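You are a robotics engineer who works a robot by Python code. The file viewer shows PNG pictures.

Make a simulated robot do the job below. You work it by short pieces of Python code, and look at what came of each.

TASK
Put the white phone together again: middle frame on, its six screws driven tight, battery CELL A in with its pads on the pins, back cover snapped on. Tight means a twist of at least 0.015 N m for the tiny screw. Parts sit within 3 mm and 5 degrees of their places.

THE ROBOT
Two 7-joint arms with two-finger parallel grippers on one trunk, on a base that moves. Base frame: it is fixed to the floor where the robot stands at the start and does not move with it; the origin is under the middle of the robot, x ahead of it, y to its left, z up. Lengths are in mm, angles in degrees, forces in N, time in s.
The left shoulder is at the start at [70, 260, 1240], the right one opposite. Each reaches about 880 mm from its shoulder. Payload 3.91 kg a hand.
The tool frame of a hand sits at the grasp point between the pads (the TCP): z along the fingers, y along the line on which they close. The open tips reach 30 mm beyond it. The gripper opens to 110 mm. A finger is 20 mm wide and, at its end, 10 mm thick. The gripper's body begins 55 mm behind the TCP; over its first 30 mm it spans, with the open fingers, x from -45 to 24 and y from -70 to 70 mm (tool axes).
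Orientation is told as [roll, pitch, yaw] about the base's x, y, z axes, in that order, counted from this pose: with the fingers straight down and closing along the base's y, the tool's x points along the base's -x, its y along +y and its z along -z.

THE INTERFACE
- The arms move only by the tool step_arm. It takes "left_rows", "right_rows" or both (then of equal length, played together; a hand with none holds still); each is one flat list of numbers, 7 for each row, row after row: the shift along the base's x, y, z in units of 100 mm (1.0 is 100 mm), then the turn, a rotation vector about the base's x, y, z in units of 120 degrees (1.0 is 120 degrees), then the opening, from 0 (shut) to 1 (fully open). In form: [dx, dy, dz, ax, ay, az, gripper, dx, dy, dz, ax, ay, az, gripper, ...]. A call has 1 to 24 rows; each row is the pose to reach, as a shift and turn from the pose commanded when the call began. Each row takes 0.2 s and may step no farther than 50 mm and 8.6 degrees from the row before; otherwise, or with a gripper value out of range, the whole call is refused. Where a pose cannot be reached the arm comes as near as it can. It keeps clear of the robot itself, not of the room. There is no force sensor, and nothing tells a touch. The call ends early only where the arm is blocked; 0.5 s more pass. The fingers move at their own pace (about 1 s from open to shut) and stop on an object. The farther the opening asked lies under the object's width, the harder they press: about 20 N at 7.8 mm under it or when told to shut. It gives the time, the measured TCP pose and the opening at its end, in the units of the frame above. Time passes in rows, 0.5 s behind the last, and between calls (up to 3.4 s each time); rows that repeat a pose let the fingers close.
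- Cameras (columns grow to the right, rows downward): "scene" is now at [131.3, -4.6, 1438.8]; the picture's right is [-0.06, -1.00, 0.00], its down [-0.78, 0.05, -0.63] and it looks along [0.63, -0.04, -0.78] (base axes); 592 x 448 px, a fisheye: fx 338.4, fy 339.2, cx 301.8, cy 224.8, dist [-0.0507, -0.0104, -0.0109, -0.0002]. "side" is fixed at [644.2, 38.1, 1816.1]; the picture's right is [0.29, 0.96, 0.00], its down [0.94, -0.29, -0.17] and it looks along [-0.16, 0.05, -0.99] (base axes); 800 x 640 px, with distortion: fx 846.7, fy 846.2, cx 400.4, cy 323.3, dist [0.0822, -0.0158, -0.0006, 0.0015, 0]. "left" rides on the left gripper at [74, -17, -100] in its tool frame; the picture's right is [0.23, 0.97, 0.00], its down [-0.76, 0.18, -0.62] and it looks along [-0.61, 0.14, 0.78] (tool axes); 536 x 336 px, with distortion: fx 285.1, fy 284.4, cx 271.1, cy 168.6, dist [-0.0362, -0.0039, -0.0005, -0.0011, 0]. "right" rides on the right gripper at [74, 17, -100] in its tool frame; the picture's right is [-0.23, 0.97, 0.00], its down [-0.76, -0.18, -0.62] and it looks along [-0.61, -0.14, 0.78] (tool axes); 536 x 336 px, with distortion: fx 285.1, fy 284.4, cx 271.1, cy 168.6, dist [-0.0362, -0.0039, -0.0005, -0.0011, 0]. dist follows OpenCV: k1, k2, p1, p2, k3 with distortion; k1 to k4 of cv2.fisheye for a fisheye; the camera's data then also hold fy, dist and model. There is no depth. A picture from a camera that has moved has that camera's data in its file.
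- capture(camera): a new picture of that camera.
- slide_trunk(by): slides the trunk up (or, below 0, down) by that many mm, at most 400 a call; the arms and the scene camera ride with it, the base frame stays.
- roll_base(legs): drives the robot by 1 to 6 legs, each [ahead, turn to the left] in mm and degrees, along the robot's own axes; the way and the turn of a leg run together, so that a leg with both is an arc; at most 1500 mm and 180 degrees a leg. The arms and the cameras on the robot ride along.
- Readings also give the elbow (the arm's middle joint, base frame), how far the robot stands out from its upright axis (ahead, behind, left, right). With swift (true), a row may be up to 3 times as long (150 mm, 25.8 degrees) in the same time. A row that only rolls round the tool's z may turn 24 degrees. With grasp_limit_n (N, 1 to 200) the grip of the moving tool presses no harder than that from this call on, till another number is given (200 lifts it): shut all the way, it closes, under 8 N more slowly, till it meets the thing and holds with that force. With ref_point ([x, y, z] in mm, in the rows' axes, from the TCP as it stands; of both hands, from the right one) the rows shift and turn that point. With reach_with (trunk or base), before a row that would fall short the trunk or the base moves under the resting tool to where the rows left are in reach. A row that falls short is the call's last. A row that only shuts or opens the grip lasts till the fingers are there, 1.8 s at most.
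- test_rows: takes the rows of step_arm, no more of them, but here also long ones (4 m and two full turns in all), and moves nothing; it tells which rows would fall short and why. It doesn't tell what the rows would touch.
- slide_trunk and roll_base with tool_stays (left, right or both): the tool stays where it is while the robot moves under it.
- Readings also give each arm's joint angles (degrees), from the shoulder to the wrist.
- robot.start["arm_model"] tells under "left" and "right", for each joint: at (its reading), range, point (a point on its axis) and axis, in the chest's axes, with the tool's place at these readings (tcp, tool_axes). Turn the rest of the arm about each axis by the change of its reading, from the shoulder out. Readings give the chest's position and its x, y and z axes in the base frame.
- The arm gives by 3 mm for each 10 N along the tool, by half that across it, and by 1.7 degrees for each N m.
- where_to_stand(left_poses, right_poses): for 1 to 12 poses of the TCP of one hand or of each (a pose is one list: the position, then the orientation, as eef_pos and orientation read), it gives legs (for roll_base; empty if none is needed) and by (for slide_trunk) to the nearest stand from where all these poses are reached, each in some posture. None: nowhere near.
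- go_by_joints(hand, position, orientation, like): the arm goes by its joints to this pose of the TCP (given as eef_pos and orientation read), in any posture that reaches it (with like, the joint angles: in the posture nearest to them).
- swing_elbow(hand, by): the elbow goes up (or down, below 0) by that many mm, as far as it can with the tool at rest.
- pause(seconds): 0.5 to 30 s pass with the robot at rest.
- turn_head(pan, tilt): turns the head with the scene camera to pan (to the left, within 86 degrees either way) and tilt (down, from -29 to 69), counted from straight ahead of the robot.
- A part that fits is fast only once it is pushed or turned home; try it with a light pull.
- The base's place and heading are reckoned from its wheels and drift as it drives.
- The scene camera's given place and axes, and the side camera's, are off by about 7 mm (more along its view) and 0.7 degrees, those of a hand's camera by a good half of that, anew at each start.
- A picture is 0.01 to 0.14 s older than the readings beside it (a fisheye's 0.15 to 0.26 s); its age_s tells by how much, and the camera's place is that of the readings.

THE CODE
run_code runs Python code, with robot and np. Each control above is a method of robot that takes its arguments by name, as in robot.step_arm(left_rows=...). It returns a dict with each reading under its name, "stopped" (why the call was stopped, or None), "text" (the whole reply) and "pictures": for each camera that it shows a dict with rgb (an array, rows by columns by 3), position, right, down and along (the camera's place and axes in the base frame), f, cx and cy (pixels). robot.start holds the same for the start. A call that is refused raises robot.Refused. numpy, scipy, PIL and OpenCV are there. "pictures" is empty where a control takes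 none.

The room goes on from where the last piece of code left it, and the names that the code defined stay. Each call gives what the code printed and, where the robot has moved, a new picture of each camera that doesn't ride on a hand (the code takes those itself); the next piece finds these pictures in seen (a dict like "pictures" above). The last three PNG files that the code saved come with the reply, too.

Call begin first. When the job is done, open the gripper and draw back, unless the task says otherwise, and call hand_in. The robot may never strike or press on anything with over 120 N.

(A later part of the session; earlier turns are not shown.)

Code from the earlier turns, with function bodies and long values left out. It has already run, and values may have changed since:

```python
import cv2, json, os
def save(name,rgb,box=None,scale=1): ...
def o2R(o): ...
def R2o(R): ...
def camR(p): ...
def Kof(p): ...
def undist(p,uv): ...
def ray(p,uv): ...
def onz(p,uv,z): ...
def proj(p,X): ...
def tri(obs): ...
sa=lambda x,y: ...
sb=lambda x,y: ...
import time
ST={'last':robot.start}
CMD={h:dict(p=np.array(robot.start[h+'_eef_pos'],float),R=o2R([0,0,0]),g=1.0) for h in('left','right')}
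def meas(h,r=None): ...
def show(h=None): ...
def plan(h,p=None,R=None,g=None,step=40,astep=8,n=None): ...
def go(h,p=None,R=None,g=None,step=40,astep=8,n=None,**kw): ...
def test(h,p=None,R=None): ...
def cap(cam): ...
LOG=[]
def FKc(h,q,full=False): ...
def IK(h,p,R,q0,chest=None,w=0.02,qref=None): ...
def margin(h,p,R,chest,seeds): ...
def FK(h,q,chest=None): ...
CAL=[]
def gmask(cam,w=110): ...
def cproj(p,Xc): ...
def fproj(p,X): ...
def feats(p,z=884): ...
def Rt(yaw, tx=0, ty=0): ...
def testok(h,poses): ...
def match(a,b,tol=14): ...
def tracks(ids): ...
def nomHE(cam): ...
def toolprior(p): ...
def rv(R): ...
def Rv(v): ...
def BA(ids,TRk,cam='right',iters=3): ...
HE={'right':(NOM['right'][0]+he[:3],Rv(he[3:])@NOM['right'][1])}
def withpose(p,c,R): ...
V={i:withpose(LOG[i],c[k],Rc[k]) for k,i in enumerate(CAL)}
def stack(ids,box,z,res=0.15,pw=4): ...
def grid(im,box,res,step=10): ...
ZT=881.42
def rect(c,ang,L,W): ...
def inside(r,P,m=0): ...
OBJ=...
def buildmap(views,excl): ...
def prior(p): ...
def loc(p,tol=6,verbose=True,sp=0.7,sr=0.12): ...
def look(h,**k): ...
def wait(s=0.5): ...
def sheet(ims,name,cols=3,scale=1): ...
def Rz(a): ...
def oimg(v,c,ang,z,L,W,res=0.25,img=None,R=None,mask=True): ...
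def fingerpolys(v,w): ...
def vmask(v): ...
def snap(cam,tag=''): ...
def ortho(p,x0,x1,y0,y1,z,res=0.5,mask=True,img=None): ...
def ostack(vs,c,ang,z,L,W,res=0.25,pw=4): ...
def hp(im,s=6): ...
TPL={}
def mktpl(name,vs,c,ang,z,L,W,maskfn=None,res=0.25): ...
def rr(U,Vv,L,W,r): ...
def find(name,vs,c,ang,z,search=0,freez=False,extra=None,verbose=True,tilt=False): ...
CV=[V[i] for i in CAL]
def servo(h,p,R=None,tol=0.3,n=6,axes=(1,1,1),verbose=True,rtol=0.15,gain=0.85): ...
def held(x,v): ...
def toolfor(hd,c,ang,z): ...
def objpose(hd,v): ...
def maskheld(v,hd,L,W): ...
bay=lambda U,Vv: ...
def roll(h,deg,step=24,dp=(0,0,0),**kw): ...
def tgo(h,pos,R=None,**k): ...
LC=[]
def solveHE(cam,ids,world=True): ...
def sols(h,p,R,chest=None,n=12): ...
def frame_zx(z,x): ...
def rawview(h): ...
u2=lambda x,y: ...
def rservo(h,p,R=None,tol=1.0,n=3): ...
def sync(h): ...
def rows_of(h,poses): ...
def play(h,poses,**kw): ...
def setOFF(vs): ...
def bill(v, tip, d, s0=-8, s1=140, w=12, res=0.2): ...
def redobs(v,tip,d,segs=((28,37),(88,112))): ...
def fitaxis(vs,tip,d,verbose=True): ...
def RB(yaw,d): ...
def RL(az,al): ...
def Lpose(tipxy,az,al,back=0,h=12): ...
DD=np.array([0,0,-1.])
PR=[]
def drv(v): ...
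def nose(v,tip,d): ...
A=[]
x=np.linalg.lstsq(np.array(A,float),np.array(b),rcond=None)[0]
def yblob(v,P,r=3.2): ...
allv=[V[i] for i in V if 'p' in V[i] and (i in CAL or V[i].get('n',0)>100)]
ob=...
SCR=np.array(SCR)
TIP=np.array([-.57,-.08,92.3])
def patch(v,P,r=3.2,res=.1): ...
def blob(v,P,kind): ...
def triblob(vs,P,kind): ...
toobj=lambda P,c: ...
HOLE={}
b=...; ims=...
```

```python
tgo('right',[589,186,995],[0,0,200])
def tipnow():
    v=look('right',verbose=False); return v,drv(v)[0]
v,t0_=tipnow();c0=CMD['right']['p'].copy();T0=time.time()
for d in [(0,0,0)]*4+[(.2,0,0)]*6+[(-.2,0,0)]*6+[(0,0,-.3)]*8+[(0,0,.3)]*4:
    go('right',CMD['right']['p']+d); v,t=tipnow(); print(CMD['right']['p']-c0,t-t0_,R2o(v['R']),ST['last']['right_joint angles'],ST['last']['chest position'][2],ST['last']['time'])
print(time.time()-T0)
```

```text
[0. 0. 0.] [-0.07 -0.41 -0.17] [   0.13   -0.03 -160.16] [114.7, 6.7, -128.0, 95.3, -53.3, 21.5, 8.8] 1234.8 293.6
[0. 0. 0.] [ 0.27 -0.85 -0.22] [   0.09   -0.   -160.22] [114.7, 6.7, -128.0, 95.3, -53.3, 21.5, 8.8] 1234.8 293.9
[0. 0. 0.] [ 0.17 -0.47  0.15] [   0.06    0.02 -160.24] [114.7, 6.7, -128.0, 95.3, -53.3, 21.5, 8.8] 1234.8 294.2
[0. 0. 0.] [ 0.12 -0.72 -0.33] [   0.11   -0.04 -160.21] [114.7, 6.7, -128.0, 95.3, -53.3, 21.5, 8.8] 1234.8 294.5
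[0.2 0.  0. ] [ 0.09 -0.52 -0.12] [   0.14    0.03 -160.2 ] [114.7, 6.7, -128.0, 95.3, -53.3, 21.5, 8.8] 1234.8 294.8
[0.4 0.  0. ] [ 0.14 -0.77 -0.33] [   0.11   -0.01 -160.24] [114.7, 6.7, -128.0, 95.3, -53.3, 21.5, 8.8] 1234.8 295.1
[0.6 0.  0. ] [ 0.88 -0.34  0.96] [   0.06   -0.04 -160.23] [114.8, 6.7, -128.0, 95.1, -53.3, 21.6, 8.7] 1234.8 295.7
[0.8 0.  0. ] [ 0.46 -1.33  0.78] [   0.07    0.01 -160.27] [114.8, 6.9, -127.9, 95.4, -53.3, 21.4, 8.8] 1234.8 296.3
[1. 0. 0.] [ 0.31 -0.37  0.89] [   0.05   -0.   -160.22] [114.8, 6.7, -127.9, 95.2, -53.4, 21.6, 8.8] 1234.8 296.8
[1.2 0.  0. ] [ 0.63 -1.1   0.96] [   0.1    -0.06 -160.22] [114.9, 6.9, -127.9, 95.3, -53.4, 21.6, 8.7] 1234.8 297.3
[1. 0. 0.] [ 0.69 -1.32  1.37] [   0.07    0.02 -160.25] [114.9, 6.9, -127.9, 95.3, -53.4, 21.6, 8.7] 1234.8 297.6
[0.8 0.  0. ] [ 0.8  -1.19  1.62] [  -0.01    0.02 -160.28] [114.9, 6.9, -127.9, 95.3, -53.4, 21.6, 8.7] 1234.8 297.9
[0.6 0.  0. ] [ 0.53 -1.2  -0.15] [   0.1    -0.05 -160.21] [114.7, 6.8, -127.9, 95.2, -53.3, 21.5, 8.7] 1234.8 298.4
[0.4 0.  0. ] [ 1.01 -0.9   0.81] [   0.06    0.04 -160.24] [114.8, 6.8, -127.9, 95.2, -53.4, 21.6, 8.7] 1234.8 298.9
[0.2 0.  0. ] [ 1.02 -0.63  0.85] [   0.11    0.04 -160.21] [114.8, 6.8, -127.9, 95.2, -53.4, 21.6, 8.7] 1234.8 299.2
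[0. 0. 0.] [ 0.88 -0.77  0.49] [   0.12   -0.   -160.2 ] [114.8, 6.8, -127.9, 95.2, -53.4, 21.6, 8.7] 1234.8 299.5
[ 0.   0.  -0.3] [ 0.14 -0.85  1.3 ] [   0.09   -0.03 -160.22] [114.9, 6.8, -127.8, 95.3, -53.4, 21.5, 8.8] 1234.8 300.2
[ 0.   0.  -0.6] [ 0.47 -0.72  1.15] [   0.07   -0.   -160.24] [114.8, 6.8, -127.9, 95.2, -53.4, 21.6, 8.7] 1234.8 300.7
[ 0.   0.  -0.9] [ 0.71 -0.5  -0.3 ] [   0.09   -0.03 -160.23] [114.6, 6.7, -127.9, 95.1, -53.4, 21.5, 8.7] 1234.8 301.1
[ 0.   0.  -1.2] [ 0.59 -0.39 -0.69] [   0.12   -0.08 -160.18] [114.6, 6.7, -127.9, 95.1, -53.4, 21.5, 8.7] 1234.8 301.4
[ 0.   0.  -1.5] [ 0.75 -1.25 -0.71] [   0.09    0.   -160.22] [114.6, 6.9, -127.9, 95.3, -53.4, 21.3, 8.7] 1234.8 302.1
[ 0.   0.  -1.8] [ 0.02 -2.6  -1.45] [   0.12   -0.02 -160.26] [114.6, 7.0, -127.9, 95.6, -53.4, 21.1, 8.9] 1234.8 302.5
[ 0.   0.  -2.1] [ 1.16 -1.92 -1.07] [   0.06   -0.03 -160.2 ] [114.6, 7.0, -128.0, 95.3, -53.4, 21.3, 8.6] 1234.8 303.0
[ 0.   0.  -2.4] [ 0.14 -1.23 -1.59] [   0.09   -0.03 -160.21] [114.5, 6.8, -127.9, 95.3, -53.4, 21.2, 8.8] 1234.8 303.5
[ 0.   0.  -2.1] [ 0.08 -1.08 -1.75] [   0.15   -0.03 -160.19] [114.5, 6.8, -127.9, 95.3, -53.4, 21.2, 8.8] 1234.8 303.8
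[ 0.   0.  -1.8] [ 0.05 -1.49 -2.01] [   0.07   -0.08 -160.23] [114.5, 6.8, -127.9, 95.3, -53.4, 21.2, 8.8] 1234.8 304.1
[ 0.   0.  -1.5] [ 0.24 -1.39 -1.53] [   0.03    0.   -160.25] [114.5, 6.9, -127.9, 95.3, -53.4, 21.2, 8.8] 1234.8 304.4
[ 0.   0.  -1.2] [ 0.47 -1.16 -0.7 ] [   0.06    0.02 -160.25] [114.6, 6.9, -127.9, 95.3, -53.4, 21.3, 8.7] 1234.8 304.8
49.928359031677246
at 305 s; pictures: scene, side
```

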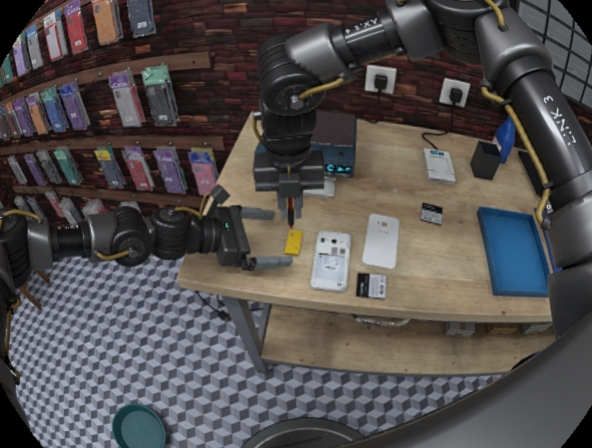

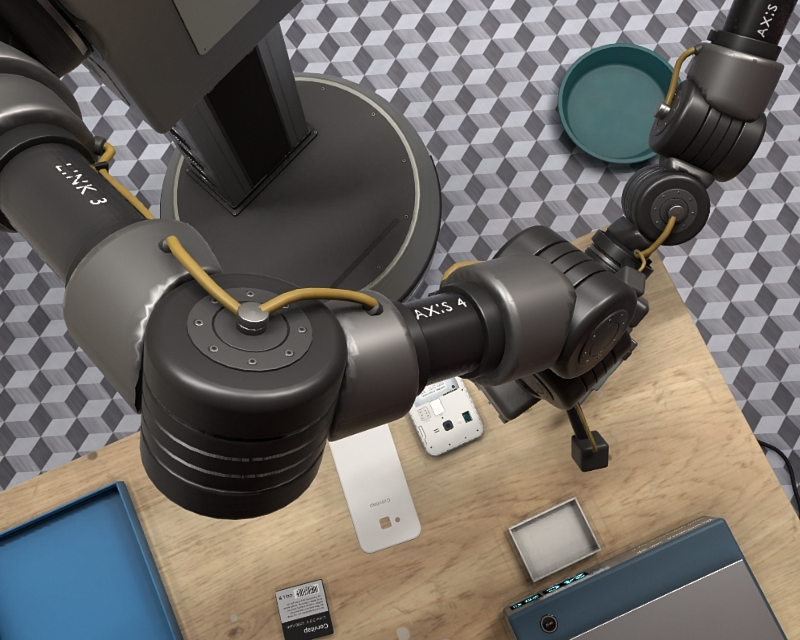

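```python
MB=(470,760,-90,330);MR=0.5
def boxmask(v,m,r,z1,mg=3):
    P=np.array([[*(r['c']+a*r['u']*(r['L']/2+mg)+b*r['v']*(r['W']/2+mg)),z] for a in(-1,1) for b in(-1,1) for z in(ZT,z1)])
    if ((P-v['position'])@v['along']).min()<20: return
    Xc=(P-v['position'])@camR(v);uv=np.c_[Xc[:,0]/Xc[:,2]*v['f']+v['cx'],Xc[:,1]/Xc[:,2]*v['fy']+v['cy']];u2_=fproj(v,P)
    uv=np.where((u2_[:,:1]<-2000),uv,u2_)
    cv2.fillConvexPoly(m,cv2.convexHull(np.round(np.clip(uv,-3000,3000)).astype(np.int32)),0)
def mhp(im,m,s1=.8,s2=4):
    g=np.log(cv2.cvtColor(im,cv2.COLOR_RGB2GRAY).astype(np.float32)+25);m=(m>0).astype(np.float32)
    f=lambda s: cv2.GaussianBlur(g*m,(0,0),s)/(cv2.GaussianBlur(m,(0,0),s)+1e-4)
    return (f(s1)-f(s2))*m
xs_=np.arange(MB[1],MB[0],-MR);ys_=np.arange(MB[3],MB[2],-MR);GX,GY=np.meshgrid(xs_,ys_,indexing='ij');GP=np.stack([GX,GY,ZT+.001*(GX-600)+.00087*GY],-1)
def cmap(v,Pg):
    h,w=Pg.shape[:2];st=8;r=np.arange(0,h+st,st);c=np.arange(0,w+st,st)
    P=Pg[0,0]+r[:,None,None]*(Pg[1,0]-Pg[0,0])+c[None,:,None]*(Pg[0,1]-Pg[0,0])
    uv=fproj(v,P.reshape(-1,3)).reshape(len(r),len(c),2).astype(np.float32)
    out=np.zeros((h,w,2),np.float32);fr=(np.arange(h)%st/st)[:,None,None].astype(np.float32);i=np.arange(h)//st;a=uv[i]*(1-fr)+uv[i+1]*fr
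    fc=(np.arange(w)%st/st)[None,:,None].astype(np.float32);j=np.arange(w)//st; return a[:,j]*(1-fc)+a[:,j+1]*fc
def warp(v,Pg,m):
    uv=cmap(v,Pg); return cv2.remap(v['rgb'],uv,None,cv2.INTER_CUBIC),cv2.remap(m,uv,None,cv2.INTER_NEAREST)
OH=dict(phone=890,frame=887,cover=884,bat=886,yel=889,batB=886,tin=905)
OBJ['yel']=rect((590.4,181),8.2,60,28)
acc=0;Wt=0
for i in CAL+[94,95,96,97,108]+list(range(109,120))+LC+[143,144,145,146]:
    if i not in V: continue
    v=V[i];m=vmask(v).copy()
    for k,o in OBJ.items():
        if k!='frame' or i in CAL: boxmask(v,m,o,OH[k])
    im,mm=warp(v,GP,m);mm=mm*(GX>499-0.113*GY);h=mhp(im,mm)
    d=v['position']-GP;dist=np.linalg.norm(d,axis=2);w=(d[...,2]/dist)**2*(170/dist)**4*(cv2.erode(mm.astype(np.uint8),np.ones((5,5),np.uint8))>0)*(dist<330)
    acc=acc+h*w;Wt=Wt+w
MOS=dict(h=(acc/np.maximum(Wt,1e-9)).astype(np.float32),m=Wt>0.05)
save('a.png',np.clip(128+MOS['h']*1500,0,255),None,1.2)
def patches(h,m,T,Tm,Pg,n=24):
    k=(cv2.erode((m>0).astype(np.uint8),np.ones((3,3),np.uint8))>0)&Tm;k=k.astype(np.float32)
    H_,W_=h.shape;H_-=H_%n;W_-=W_%n
    S=lambda a:(a*k)[:H_,:W_].reshape(H_//n,n,W_//n,n).sum((1,3))
    N=S(1.);hh=S(h*h)+1e-9;tt=S(T*T)+1e-9;ncc=S(h*T)/np.sqrt(hh*tt);g=np.sqrt(tt/hh)
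    hr,hc=np.gradient(h);tr,tc=np.gradient(T)
    # cross terms only, so that grain does not count as texture
    Hrr=g*S(hr*tr);Hcc=g*S(hc*tc);Hrc=g*(S(hr*tc)+S(hc*tr))/2
    br=(S(tr*T)-g*S(tr*h)+g*S(hr*T)-g*g*S(hr*h))/2;bc=(S(tc*T)-g*S(tc*h)+g*S(hc*T)-g*g*S(hc*h))/2
    ok=(N>n*n*.35)&(ncc>.5)&(Hrr>0)&(Hcc>0);var=2*tt/np.maximum(N,1)*np.maximum(1-ncc,.06)*25
    Hm=np.stack([np.stack([Hrr,Hrc],-1),np.stack([Hrc,Hcc],-1)],-1)[ok]/var[ok][:,None,None];b=np.stack([br,bc],-1)[ok]/var[ok][:,None]
    good=np.linalg.det(Hm)>0
    Pc=Pg[n//2:H_:n,n//2:W_:n][ok]
    return Pc[good],Hm[good],b[good]
def objgrid(name,x):
    T=TPL[name]; return np.stack([T['U'],T['V'],0*T['U']],-1)[::2,::2]@Rz(x[2]).T+[x[0],x[1],x[3]]
def objtpl(name):
    T=TPL[name]
    if 'h2' not in T:
        im=cv2.GaussianBlur(T['im'],(0,0),.5)[::2,::2];T['m2']=T['m'][::2,::2];T['h2']=mhp(im,T['m2'])
    return T['h2'],T['m2']
POSE={'frame':np.array([569.88,97.89,7.98,889.35])}
def dloc(v,objs=('frame',),iters=4,verbose=False,so=1.0):
    tp,tR,_=prior(v);t,Rh=HE[v['cam']];x=np.r_[v['p']-tp,rv(v['R']@tR.T),np.zeros(3*len(objs))];m0=vmask(v).copy()
    if v['cam']=='right' and ST.get('driver'):
        P=np.array([[a,b,z] for a in(-7,7) for b in(-7,7) for z in(20,60)]+[[a,b,97] for a in(-3,3) for b in(-3,3)])
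        cv2.fillConvexPoly(m0,cv2.convexHull(np.round(cproj(v,(P-t)@Rh)).astype(np.int32)),0)
    def cam(x):
        R=Rv(x[3:6])@tR; return withpose(v,tp+x[:3]+R@t,R@Rh)
    mt=m0.copy()
    for k in('phone','yel','cover','bat'):
        if k in OBJ: boxmask(v,mt,OBJ[k],OH[k],2)
    pw=np.r_[[1/1.]*3,[1/.1]*3,[1/so]*3*len(objs)]**2
    for it in range(iters):
        vv=cam(x);items=[];cnt=[]
        for j,name in enumerate((None,)+tuple(objs)):
            if name is None: Pg=GP;T,Tm=MOS['h'],MOS['m'];im,mm=warp(vv,Pg,mt);xo=None
            else:
                xo=POSE[name]+np.r_[x[3+3*j:6+3*j],0];Pg=objgrid(name,xo);T,Tm=objtpl(name);im,mm=warp(vv,Pg,m0)
            mm=mm*Tm;Pc,Hm,b=patches(mhp(im,mm),mm,T,Tm,Pg);cnt.append(len(Pc))
            if not len(Pc): continue
            er=Pg[1,0]-Pg[0,0];ec=Pg[0,1]-Pg[0,0];u0=fproj(vv,Pc);A=np.stack([fproj(vv,Pc+er)-u0,fproj(vv,Pc+ec)-u0],-1)
            J=np.zeros((len(Pc),2,len(x)))
            for q in range(6): J[:,:,q]=(fproj(cam(x+.01*np.eye(len(x))[q]),Pc)-u0)/.01
            if name:
                for q,dP in enumerate([np.array([1.,0,0]),np.array([0,1.,0]),np.cross([0,0,np.pi/180],Pc-[xo[0],xo[1],xo[3]])]): J[:,:,3+3*j+q]=(fproj(vv,Pc+dP*.01)-u0)/.01
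            items.append((np.linalg.solve(A,J),Hm,b))
        J,Hm,b=[np.concatenate(a) for a in zip(*items)];s=np.linalg.solve(Hm+1e-3*np.eye(2),b[...,None])[...,0];w=np.ones(len(J))
        for _ in range(4):
            Hh=np.einsum('n,nia,nij,njb->ab',w,J,Hm,J,optimize=True)+np.diag(pw);dx=np.linalg.solve(Hh,np.einsum('n,nia,ni->a',w,J,b)-pw*x)
            r=s-J@dx;w=1/(1+np.einsum('ni,nij,nj->n',r,Hm,r)/4)
        x=x+dx
        if np.abs(dx[:3]).max()<.04: break
    out=cam(x);out['obj']={n_:POSE[n_]+np.r_[x[6+3*j:9+3*j],0] for j,n_ in enumerate(objs)};out['cnt']=cnt;out['sd']=np.sqrt(np.diag(np.linalg.inv(Hh)));V[v['id']]=out
    if verbose: print(v['id'],out['p'],R2o(out['R']),cnt,it,out['sd'][:3],out['obj'])
    return out
ST['driver']=True
ids=[i for i in V if i>=len(LOG)-29];T0=time.time()
for i in ids[:7]:
    a=drv(V[i])[0];v=dloc(V[i],verbose=True);print('    tip',a,drv(v)[0])
print(time.time()-T0)
```

```text
195 [590.29 186.16 995.57] [  -0.28   -0.03 -160.08] [157, 39] 1 [0.06 0.05 0.06] {'frame': array([569.78,  97.84,   8.  , 889.35])}
    tip [589.55 186.4  903.22] [589.53 186.46 903.28]
196 [590.32 185.96 995.74] [  -0.03   -0.05 -160.22] [159, 40] 1 [0.05 0.05 0.06] {'frame': array([569.82,  97.88,   7.96, 889.35])}
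    tip [589.48 185.99 903.05] [589.66 185.86 903.44]
197 [590.58 185.67 995.75] [  -0.05   -0.04 -160.25] [156, 40] 2 [0.06 0.05 0.06] {'frame': array([569.77,  97.84,   7.95, 889.35])}
    tip [589.82 185.55 903.  ] [589.94 185.6  903.45]
198 [590.45 185.83 995.76] [  -0.04   -0.04 -160.26] [156, 41] 1 [0.06 0.05 0.06] {'frame': array([569.81,  97.86,   7.96, 889.35])}
    tip [589.72 185.93 903.37] [589.79 185.76 903.46]
199 [590.49 185.75 995.74] [  -0.04   -0.03 -160.26] [159, 40] 2 [0.05 0.05 0.06] {'frame': array([569.79,  97.87,   7.95, 889.35])}
    tip [589.67 185.68 902.89] [589.86 185.67 903.44]
200 [590.45 185.77 995.76] [  -0.04   -0.02 -160.26] [156, 41] 1 [0.06 0.05 0.06] {'frame': array([569.8 ,  97.85,   7.96, 889.35])}
    tip [589.64 185.89 903.1 ] [589.83 185.69 903.46]
201 [590.49 185.73 995.74] [  -0.04   -0.04 -160.27] [156, 39] 2 [0.05 0.05 0.06] {'frame': array([569.79,  97.84,   7.96, 889.35])}
    tip [589.69 185.63 902.89] [589.84 185.66 903.44]
1.803877353668213
at 305 s; pictures: a.png
```

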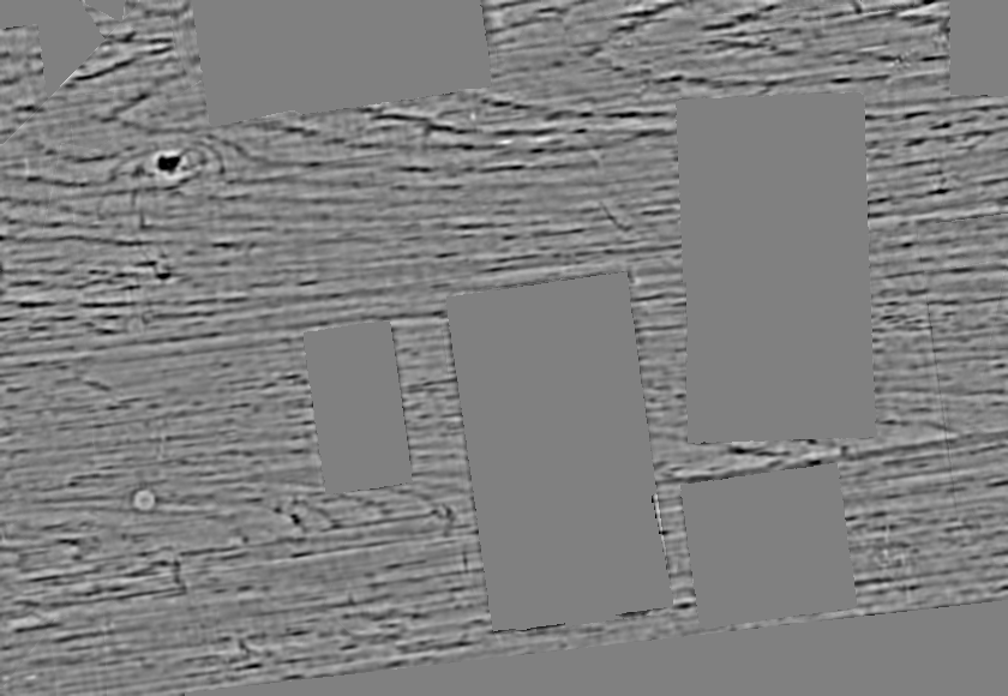

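```python
def dlook(h,**k):
    p=snap(h); v=loc(p,verbose=False); return dloc(v,**k)
def tipnow(w=0):
    if w: wait(w)
    v=dlook('right'); return v,drv(v)[0]
def trunk(by,**k):
    r=robot.slide_trunk(by=float(by),**k); ST['last']=r
    if r['stopped']: print('trunk stopped',r['stopped'])
    for h in CMD:
        if k.get('tool_stays') not in (h,'both'): CMD[h]['p']=CMD[h]['p']+[0,0,by]
    return r
v,t0_=tipnow(1.0);tot=0
for d in (3,-1,-1,-.5,-.5,-2,-.2,2,1,-.8):
    try: r=trunk(d)
    except robot.Refused as e: print('refused',d,e); continue
    tot+=d;v,t=tipnow(.5); print(round(tot,1),t-t0_,R2o(v['R']),r['right_joint angles'],r['time'])
print(r['text'])
for d in [(0,0,0),(0,0,0)]:
    go('right',CMD['right']['p']+d); v,t=tipnow(.5); print(t-t0_,R2o(v['R']))
```

```text
3 [-0.63 -0.49  3.  ] [  -0.04   -0.06 -160.26] [114.9, 7.0, -127.7, 95.6, -53.6, 21.5, 8.9] 306.4
2 [-0.5  -0.29  2.61] [  -0.04   -0.07 -160.26] [114.9, 6.9, -127.7, 95.5, -53.6, 21.5, 8.8] 307.5
1 [-0.29 -0.08  1.33] [  -0.04   -0.06 -160.26] [114.7, 6.9, -127.7, 95.4, -53.5, 21.4, 8.8] 308.6
0.5 [ 0.18 -0.91  1.13] [  -0.03   -0.04 -160.26] [114.7, 7.0, -127.8, 95.5, -53.5, 21.3, 8.7] 309.6
0.0 [ 0.31 -0.77 -0.14] [  -0.04   -0.03 -160.26] [114.5, 7.0, -127.8, 95.4, -53.5, 21.2, 8.7] 310.7
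-2.0 [-0.15 -0.44 -1.59] [  -0.04   -0.05 -160.26] [114.9, 6.9, -128.0, 95.6, -53.2, 21.4, 8.9] 312.1
-2.2 [-0.18 -0.48 -1.6 ] [  -0.04   -0.05 -160.26] [114.8, 6.8, -128.0, 95.5, -53.2, 21.4, 8.9] 313.0
-0.2 [ 0.05 -0.31  0.24] [  -0.04   -0.04 -160.27] [115.0, 6.9, -128.0, 95.5, -53.3, 21.6, 8.8] 314.1
0.8 [ 0.2  -0.18  0.99] [  -0.04   -0.03 -160.26] [115.1, 6.9, -127.9, 95.4, -53.3, 21.7, 8.8] 315.2
-0.0 [ 0.18 -0.19  0.98] [  -0.04   -0.03 -160.26] [115.1, 6.9, -127.9, 95.4, -53.3, 21.7, 8.8] 316.4
time: 316.4
left_eef_pos: [561.8, 225.4, 919.1]
left_orientation: [0.0, 65.4, 125.4]
left_width: 109.7
left_joint angles: [80.5, 20.8, -117.9, 91.1, 3.6, 10.6, -105.6]
left_elbow: [251.6, 527.2, 1155.8]
right_eef_pos: [591.8, 186.8, 996.3]
right_orientation: [0.0, 0.0, -160.2]
right_width: 14.8
right_joint angles: [115.1, 6.9, -127.9, 95.4, -53.3, 21.7, 8.8]
right_elbow: [584.1, -29.6, 1373.0]
trunk travel left (down, up): [-744.0, 196.0]
robot x, y, heading: [82.1, -8.0, 31.4]
stands out: [635.0, 284.0, 448.0, 351.0]
chest position: [80.2, -8.5, 1231.5]
chest axes: [[0.853, 0.5218, -0.0002], [-0.5218, 0.853, 0.0], [0.0002, 0.0001, 1.0]]
head pan, tilt: [-14.9, 50.0]
[ 0.2  -0.2   0.97] [  -0.04   -0.03 -160.26]
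[ 0.21 -0.21  0.97] [  -0.05   -0.04 -160.27]
at 318 s; pictures: scene, side
```

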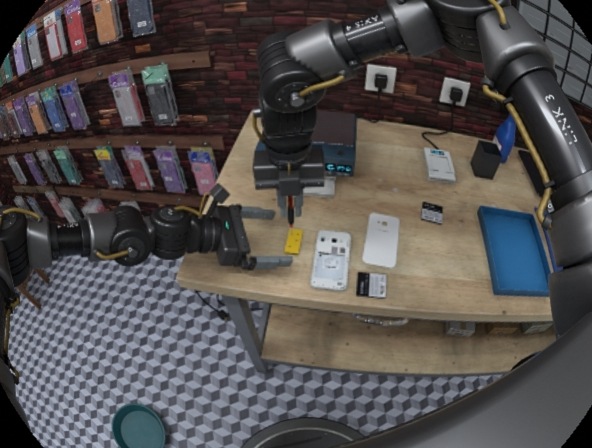

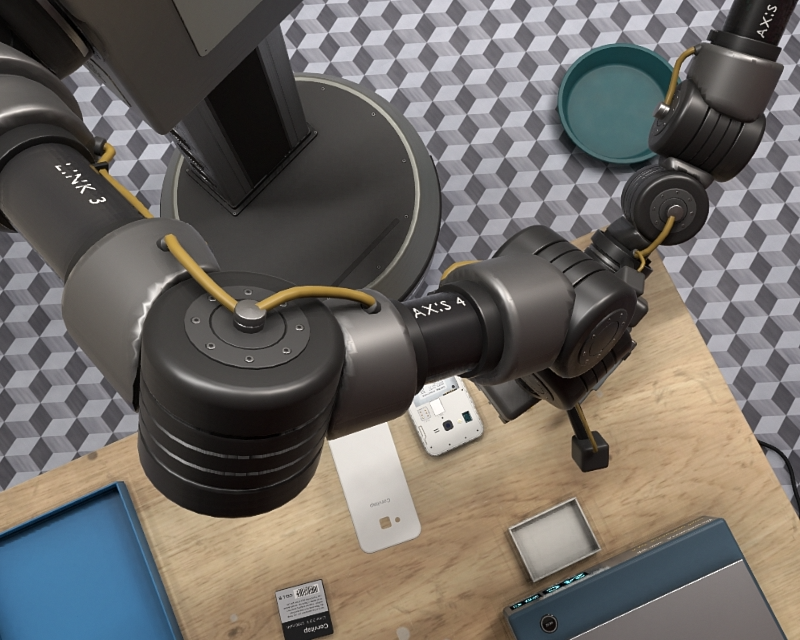

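```python
BIAS={'b':None}
def aim(target,tol=.25,tolz=.7,n=14,verbose=True,v=None,zmin=None):
    # target: point or function of the view; random landing error, so keep a running bias and try again
    hist=[];bs=[]
    for i in range(n+1):
        v,t=tipnow(.5);g=target(v) if callable(target) else np.array(target,float);e=g-t;hist.append(e.round(2).tolist())
        bs.append(CMD['right']['p']-t);BIAS['b']=np.mean(bs[-4:],0)
        if (np.hypot(*e[:2])<tol and abs(e[2])<tolz) or i==n: break
        c=g+BIAS['b'];d=c-CMD['right']['p']
        if np.linalg.norm(d)<.65: c=c+[0,0,(.6 if d[2]>=0 else -.6)]*np.array([0,0,1])-[0,0,d[2]]
        go('right',c,step=8)
    if verbose: print('aim',i,'tip',t,'err',e,'bias',BIAS['b'],hist if verbose>1 else '')
    return v,t
def closeup(name='a.png',P=None,r=9,res=.04,vs=None):
    vs=vs or [dlook('right'),dlook('left')]; P=drv(vs[0])[0] if P is None else P
    ims=[patch(v,P,r,res)[0] for v in vs]; 
    if name: sheet(ims,name,len(ims))
    return vs,ims
S=SCR[5]
go('right',CMD['right']['p']+np.r_[S[:2]-t[:2],0]); 
v,t=aim([*S[:2],895],tol=.6,tolz=1)
v,t=aim([*S[:2],891],verbose=2)
vs,_=closeup(); print(nose(vs[0],*drv(vs[0]))[:2],nose(vs[1],*drv(vs[0]))[:2])
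```

```text
aim 6 tip [575.39 172.79 895.67] err [ 0.13 -0.02 -0.67] bias [-1.23  1.27 90.92] 
aim 1 tip [575.61 172.93 891.46] err [-0.1  -0.16 -0.46] bias [-1.11  1.38 90.04] [[0.09, -0.03, -4.71], [-0.1, -0.16, -0.46]]
(np.float64(0.033945017461229736), np.float64(26.497178641750985)) (np.float64(0.05166199449668594), np.float64(30.21830990878179))
at 327 s; pictures: scene, side, a.png
```

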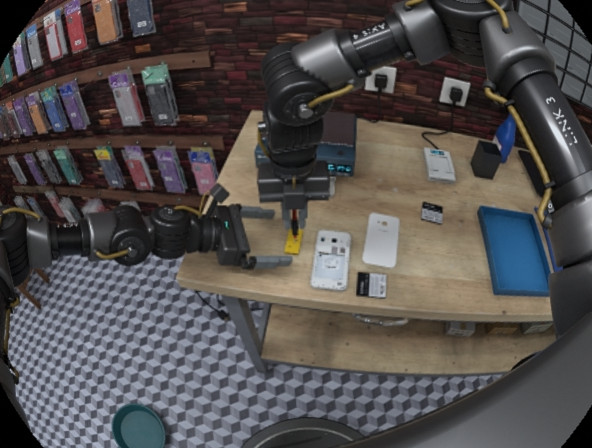

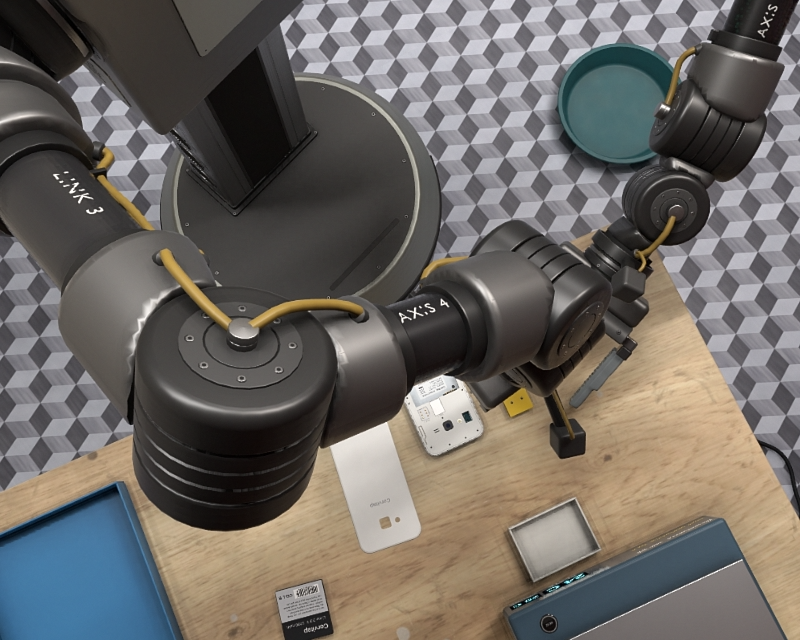

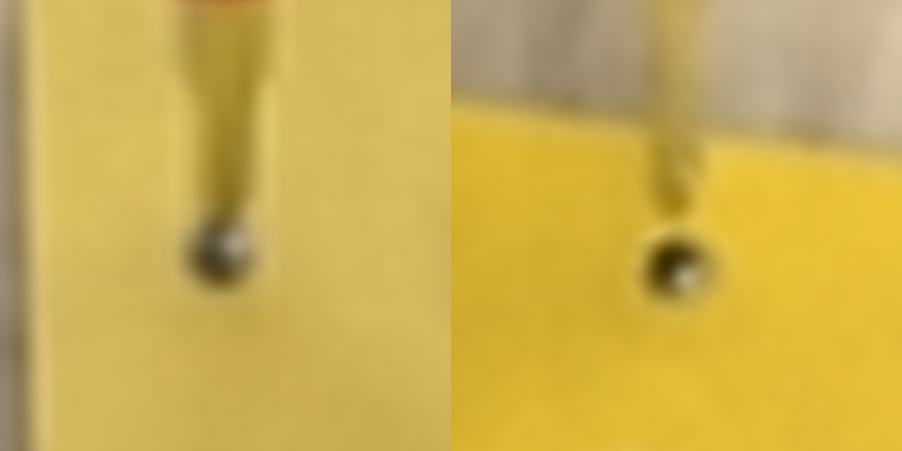

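```python
v,t=aim([*S[:2],889.8],tolz=.5,verbose=2)
ims=closeup(None,S,6,.05)[1]
for i in range(3):
    go('right',CMD['right']['p']+[0,0,-1.2]); v,t=tipnow(.5); print(t-S,CMD['right']['p']-BIAS['b']-S,np.round(nose(v,*drv(v))[:2],2))
    ims+=closeup(None,S,6,.05,[v,dlook('left')])[1]
sheet(ims[0::2]+ims[1::2],'a.png',4)
```

```text
aim 14 tip [575.95 172.53 888.88] err [-0.43  0.25  0.92] bias [-1.2   0.58 90.74] [[-0.12, -0.14, -1.71], [-0.62, 0.72, 0.58], [0.23, -0.62, 0.18], [-0.59, -0.5, 0.71], [-0.54, -0.49, 0.75], [0.2, -0.35, -0.04], [0.23, -0.37, -0.0], [0.25, -0.37, -0.01], [0.22, -0.37, -0.04], [0.98, -0.19, -0.8], [0.66, -0.06, -0.49], [0.53, -0.18, 0.82], [-0.17, 0.55, 0.33], [-1.24, 0.11, 0.61], [-0.43, 0.25, 0.92]]
[-0.45 -0.42  0.05] [ 0.2  -0.09 -0.1 ] [ 0.06 26.55]
[-0.38 -0.93 -0.2 ] [ 0.2  -0.09 -1.3 ] [ 0.13 26.6 ]
[ 0.39 -0.53 -0.29] [ 0.2  -0.09 -2.5 ] [-0.31 28.05]
at 344 s; pictures: scene, side, a.png
```

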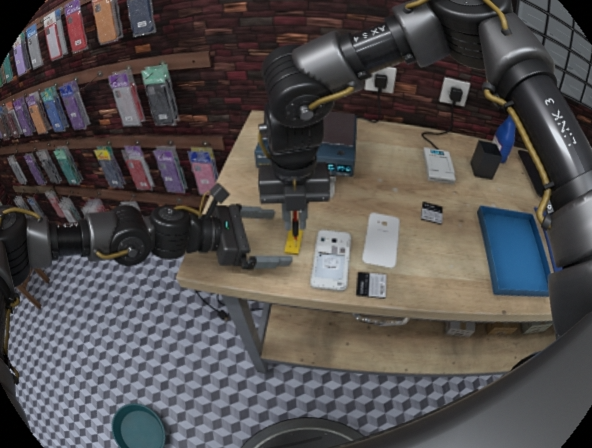

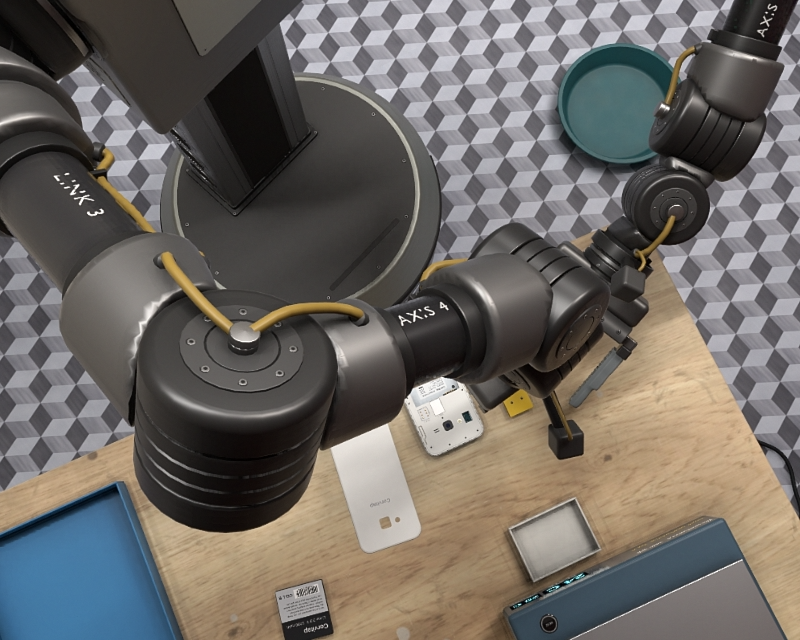

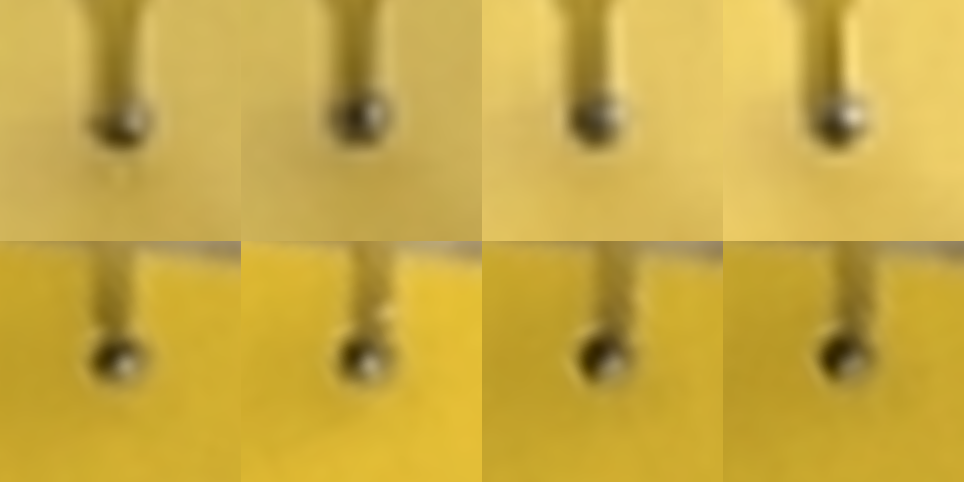

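```python
go('right',CMD['right']['p']+[0,0,3],n=2); v,t=tipnow(.5); print(t-S,np.round(nose(v,*drv(v))[:2],2)); ims=closeup(None,S+[0,0,4],8,.05,[v,dlook('left')])[1]
go('right',CMD['right']['p']+[0,0,7],n=4); v,t=tipnow(.5); print(t-S,np.round(nose(v,*drv(v))[:2],2)); vl=dlook('left'); ims+=closeup(None,S+[0,0,4],8,.05,[v,vl])[1]
print(np.round(nose(vl,*drv(v))[:2],2))
sheet(ims,'a.png',4)
```

```text
[-0.27 -0.81  0.58] [-0.32 27.97]
[ 0.12 -0.46  8.42] [-0.35 27.96]
[ 0.72 30.56]
at 347 s; pictures: scene, side, a.png
```

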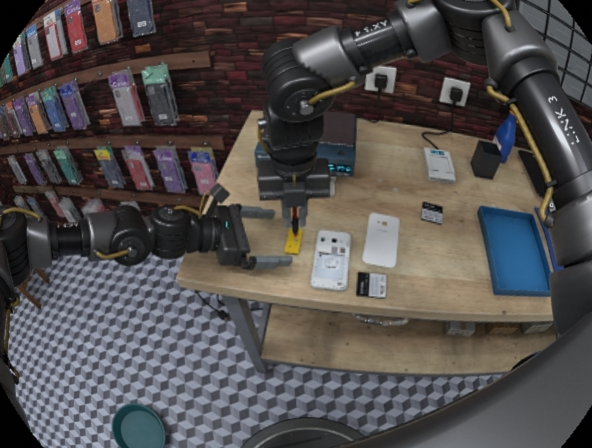

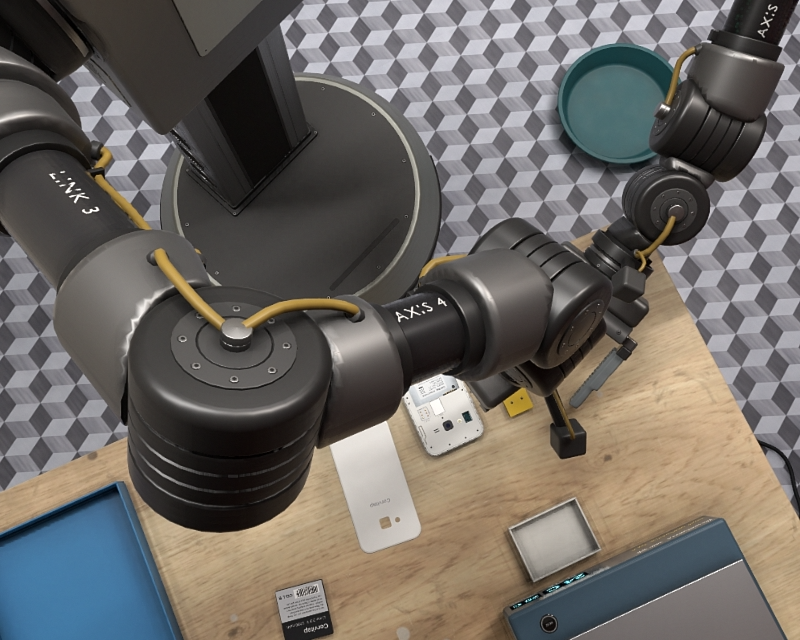

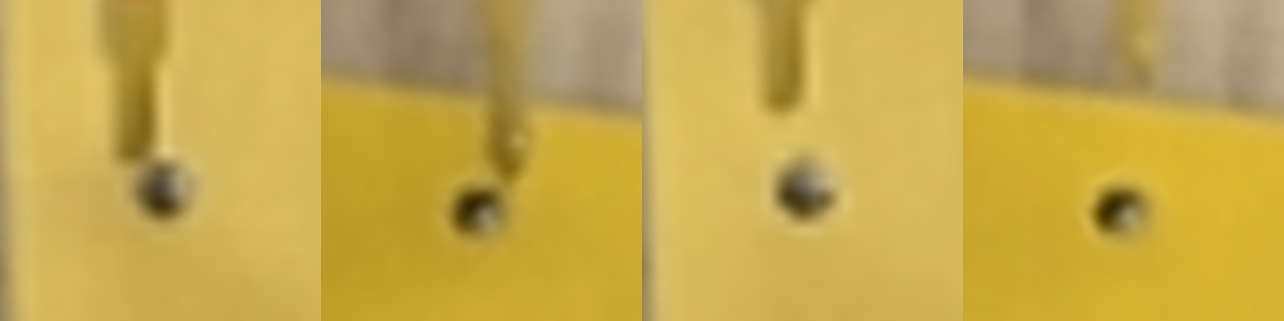

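```python
go('right',CMD['right']['p']+[0,0,4])
v,t=tipnow(1)
def trial(name,f,n=10):
    global t
    D=[]
    for i in range(n):
        s=-1 if i%2==0 else 1; exp=f(s); v,t2=tipnow(.8); D.append(t2-t-exp); t=t2
    D=np.array(D); print(name,'rms',np.sqrt((D**2).mean(0)),'lat',np.hypot(D[:,0],D[:,1]))
def mv(d,n=1,**k):
    def f(s): go('right',CMD['right']['p']+np.array(d)*s,n=n,**k); return np.array(d)*s
    return f
def tr(s): trunk(2*s); return np.array([0,0,2*s])
trial('1row 2mm',mv([0,0,2]));trial('1row .8mm',mv([0,0,.8]));trial('8rows 2mm',mv([0,0,2],8));trial('trunk',tr)
trial('swift',mv([0,0,2],swift=True))
def rl(s): roll('right',20*s); return np.zeros(3)
trial('roll20',rl)
```

```text
1row 2mm rms [0.49 0.39 0.37] lat [0.33 0.24 0.94 0.2  0.17 0.78 0.85 0.71 0.97 0.21]
1row .8mm rms [0.31 0.2  0.62] lat [0.18 0.78 0.02 0.35 0.53 0.06 0.05 0.52 0.16 0.03]
8rows 2mm rms [0.82 0.78 0.78] lat [1.33 0.93 0.96 1.34 1.41 1.63 0.61 0.39 0.86 1.27]
trunk rms [0.29 0.28 0.33] lat [0.24 0.26 0.16 0.9  0.12 0.18 0.17 0.11 0.18 0.74]
swift rms [0.41 0.49 0.34] lat [0.21 0.95 0.22 0.94 0.82 1.07 0.28 0.23 0.24 0.46]
roll20 rms [0.51 0.41 0.39] lat [0.29 0.23 0.85 0.61 0.23 0.44 0.89 1.12 0.87 0.2 ]
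at 443 s; pictures: scene, side
```

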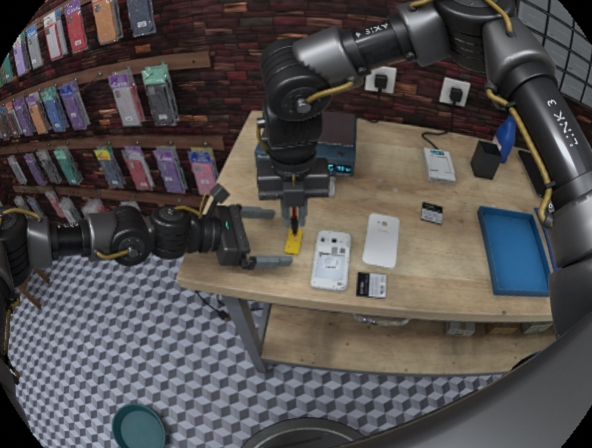

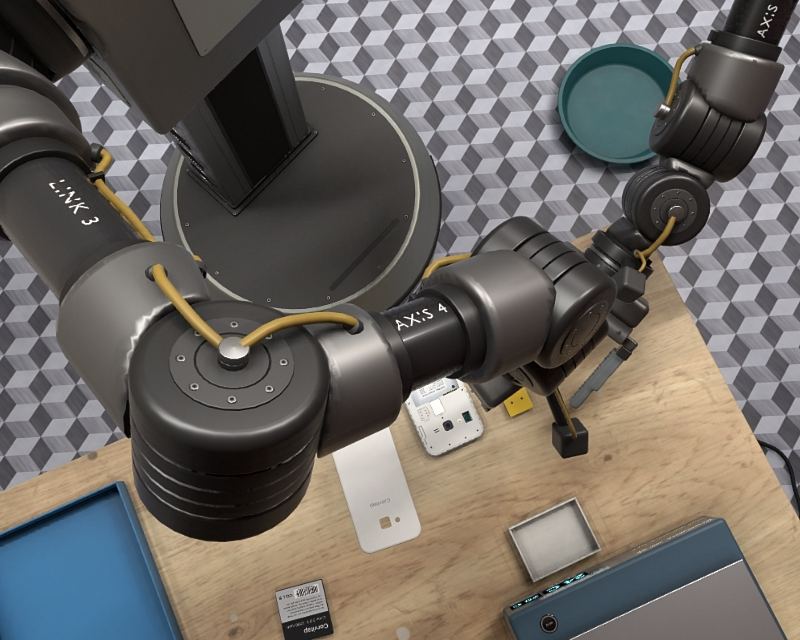

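```python
CAPP=np.array([-.57,-.08,-33.0]);NREF=np.array([0.03,26.5]);LEN=125.3
def fittip(v,tip0=None):
    tp=np.array(TIP if tip0 is None else tip0,float)
    for it in range(4):
        d=CAPP-tp;d/=np.linalg.norm(d);tp=CAPP-d*LEN
        o=nose(v,v['p']+v['R']@tp,v['R']@d)
        if o is None: print('no nose');break
        n=v['R'].T@o[2];c=HE['right'][0]-(tp+d*27);m=c-d*(c@d);k=np.linalg.norm(m)/(c@d);m/=np.linalg.norm(m)
        dl=((o[0]-NREF[0])*n-(o[1]-NREF[1])*k*m)*LEN/(LEN-30);tp=tp+dl
        if np.linalg.norm(dl)<.02: break
    d=CAPP-tp;d/=np.linalg.norm(d); v['tipT']=CAPP-d*LEN;v['dT']=d; return v['tipT']
def drv(v):
    if 'tipT' not in v: fittip(v)
    return v['p']+v['R']@v['tipT'],v['R']@v['dT']
def tipnow(w=0):
    global TIP
    if w: wait(w)
    v=dlook('right'); t=drv(v)[0]; TIP=v['tipT'].copy(); return v,t
def aim(target,tol=.22,tolz=.7,n=25,verbose=True):
    hist=[];bs=[]
    for i in range(n+1):
        v,t=tipnow(.7);g=target(v) if callable(target) else np.array(target,float);e=g-t;hist.append(e.round(2).tolist())
        bs.append(CMD['right']['p']-t);BIAS['b']=.5*np.mean(bs[-5:],0)+.5*bs[-1]
        if (np.hypot(*e[:2])<tol and abs(e[2])<tolz) or i==n: break
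        d=g+BIAS['b']-CMD['right']['p']
        if np.linalg.norm(d)<.7: d[2]=np.sqrt(.7**2-d[0]**2-d[1]**2)*(1 if d[2]>-.15 else -1)
        go('right',CMD['right']['p']+d,step=10)
    if verbose: print('aim',i,'tip',t,'err',e,'TIP',TIP,hist if verbose>1 else '')
    return v,t
v,t=tipnow();vl=dlook('left');print(TIP,np.round(nose(vl,*drv(v))[:2],2))
for k in range(6):
    ob=[(c_,yblob(c_,SCR[k])) for c_ in (v,vl)]
    print(k,[ (onz(c_,o[0],888.35)-SCR[k])[:2] if o else None for c_,o in ob])
```

```text
[-1.57  0.14 92.3 ] [-0.01 30.28]
0 [array([-0.09, -0.03]), array([ 0.01, -0.12])]
1 [array([-0.04,  0.03]), array([ 0.08, -0.13])]
2 [array([-0.09, -0.07]), array([ 0.05, -0.07])]
3 [array([-0.01, -0.03]), array([ 0.06, -0.1 ])]
4 [array([-0.03,  0.04]), array([ 0.07, -0.05])]
5 [array([-0.02,  0.19]), array([0.04, 0.12])]
at 443 s; pictures: none, as the robot has not moved
```

```python
def screwpos(k,v):
    vl=dlook('left');ps=[onz(c_,o[0],888.35) for c_ in (v,vl) for o in [yblob(c_,SCR[k])] if o]
    return np.mean(ps,0) if ps else SCR[k]
S=screwpos(5,v);print(S)
v,t=aim([*S[:2],892.5],tol=.7,tolz=1)
v,t=aim([*S[:2],890.2],tolz=.55,verbose=2)
trunk(886.9-t[2]); v,t=tipnow(.6); print('pressed',t-S,TIP); ims=closeup(None,S+[0,0,2],7,.05,[v,dlook('left')])[1]
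trunk(6); v,t=tipnow(.6); print('lifted',t-S,TIP); ims+=closeup(None,S+[0,0,2],7,.05,[v,dlook('left')])[1]
sheet(ims,'a.png',4)
```

```text
[575.53 172.92 888.35]
aim 3 tip [575.42 173.23 893.14] err [ 0.12 -0.31 -0.64] TIP [-1.56  0.12 92.3 ] 
aim 7 tip [575.56 172.89 890.38] err [-0.02  0.03 -0.18] TIP [-1.55  0.1  92.3 ] [[0.06, -0.21, -2.92], [0.57, -0.22, 0.11], [-0.13, 0.41, -0.34], [-0.84, 0.1, -0.13], [-0.57, 1.05, -0.66], [-0.44, -0.09, -0.37], [0.37, 0.11, 0.84], [-0.02, 0.03, -0.18]]
pressed [0.15 0.13 0.01] [-1.63  0.13 92.3 ]
lifted [0.26 0.23 4.43] [-1.6   0.16 92.3 ]
at 459 s; pictures: scene, side, a.png
```

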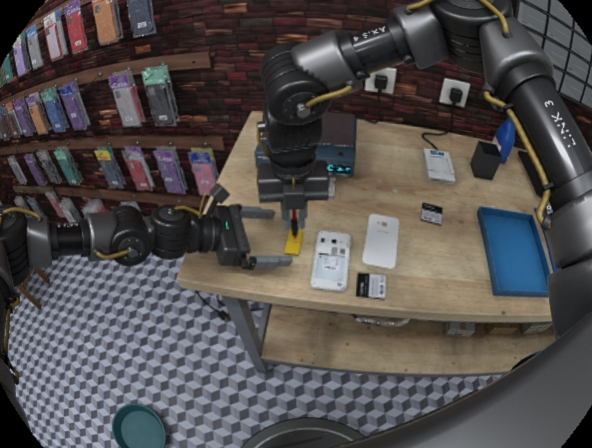

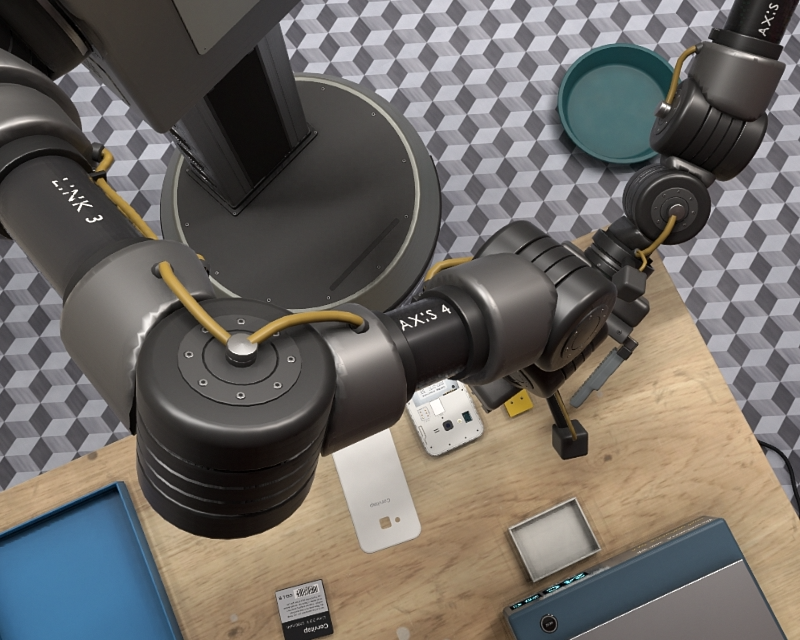

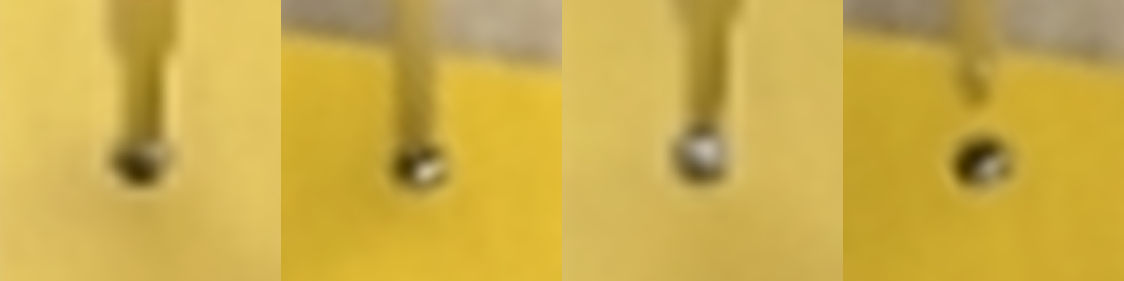

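```python
def turn(deg,dz=0,step=8):
    # turn about the vertical through the tip (deg>0: clockwise from above)
    c=CMD['right'];n=int(np.ceil(abs(deg)/step));tp=c['p']+c['R']@TIP;ps=[]
    for i in range(n):
        R=c['R']@Rz(deg*(i+1)/n);ps.append((tp+[0,0,dz*(i+1)/n]-R@TIP,R,c['g']))
    return play('right',ps)
trunk(3);v,t=tipnow(.6);S=screwpos(5,v);print(S)
v,t=aim([*S[:2],890.2],tolz=.55)
trunk(886.9-t[2]); v,t=tipnow(.6); print('pressed',t-S,TIP); ims=closeup(None,S+[0,0,2],7,.06,[v,dlook('left')])[1]
for i in range(6):
    turn(-16); v,t=tipnow(.4); print('turned',R2o(v['R'])[2].round(0),t-S,TIP)
    if i%3==2: ims+=closeup(None,S+[0,0,2],7,.06,[v,dlook('left')])[1]
trunk(7); v,t=tipnow(.6); print('lifted',t-S,TIP); ims+=closeup(None,S+[0,0,2],7,.06,[v,dlook('left')])[1]
sheet(ims[0::2]+ims[1::2],'a.png',4)
```

```text
[575.5  172.92 888.35]
aim 8 tip [575.41 172.88 889.68] err [0.09 0.03 0.52] TIP [-1.61  0.14 92.3 ] 
pressed [-0.04  0.06  0.02] [-1.64  0.17 92.3 ]
Traceback (most recent call last):
  File "code58", line 12, in <module>
    turn(-16); v,t=tipnow(.4); print('turned',R2o(v['R'])[2].round(0),t-S,TIP)
                   ~~~~~~^^^^
  File "code56", line 18, in tipnow
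    if w: wait(w)
          ~~~~^^^
  File "code15", line 48, in wait
    def wait(s=0.5): ST['last']=robot.pause(seconds=s)
                                ~~~~~~~~~~~^^^^^^^^^^^
Refused: 0.4 is not a number from 0.5 to 30
at 473 s; pictures: scene, side
```

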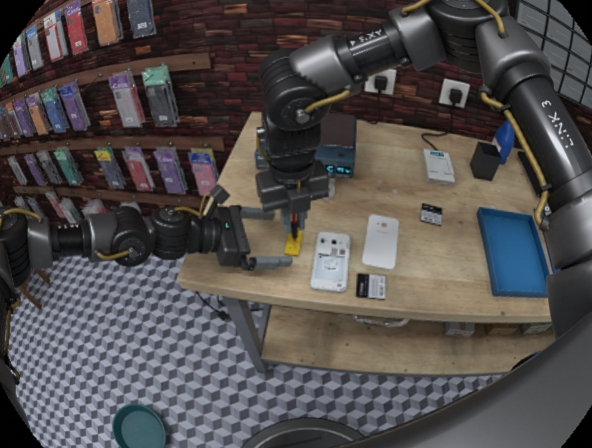

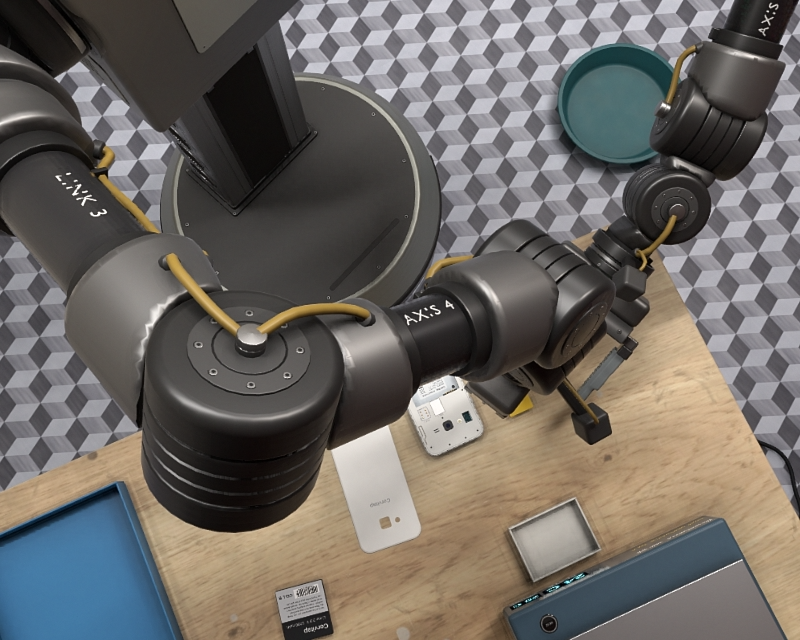

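```python
def wait(s=0.5): ST['last']=robot.pause(seconds=max(.5,s))
for i in range(6):
    if i: turn(-16)
    v,t=tipnow(.5); print('turned',R2o(v['R'])[2].round(0),t-S,TIP)
    if i%3==2: ims+=closeup(None,S+[0,0,2],7,.06,[v,dlook('left')])[1]
trunk(7); v,t=tipnow(.6); print('lifted',t-S,TIP); ims+=closeup(None,S+[0,0,2],7,.06,[v,dlook('left')])[1]
sheet(ims[0::2]+ims[1::2],'a.png',4)
```

```text
turned -144.0 [-0.88  0.23 -0.16] [-1.66  0.41 92.29]
turned -128.0 [-1.21  0.42 -0.22] [-1.84  0.35 92.29]
turned -112.0 [-1.33  0.44 -0.16] [-1.73  0.25 92.29]
turned -96.0 [-1.53 -0.04 -0.34] [-1.44 -0.11 92.3 ]
turned -80.0 [-1.07  0.17 -0.35] [-1.47 -0.1  92.3 ]
turned -64.0 [-1.68 -0.53 -0.23] [-1.12 -0.26 92.3 ]
lifted [-1.22 -0.5   5.91] [-1.15 -0.22 92.3 ]
at 482 s; pictures: scene, side, a.png
```

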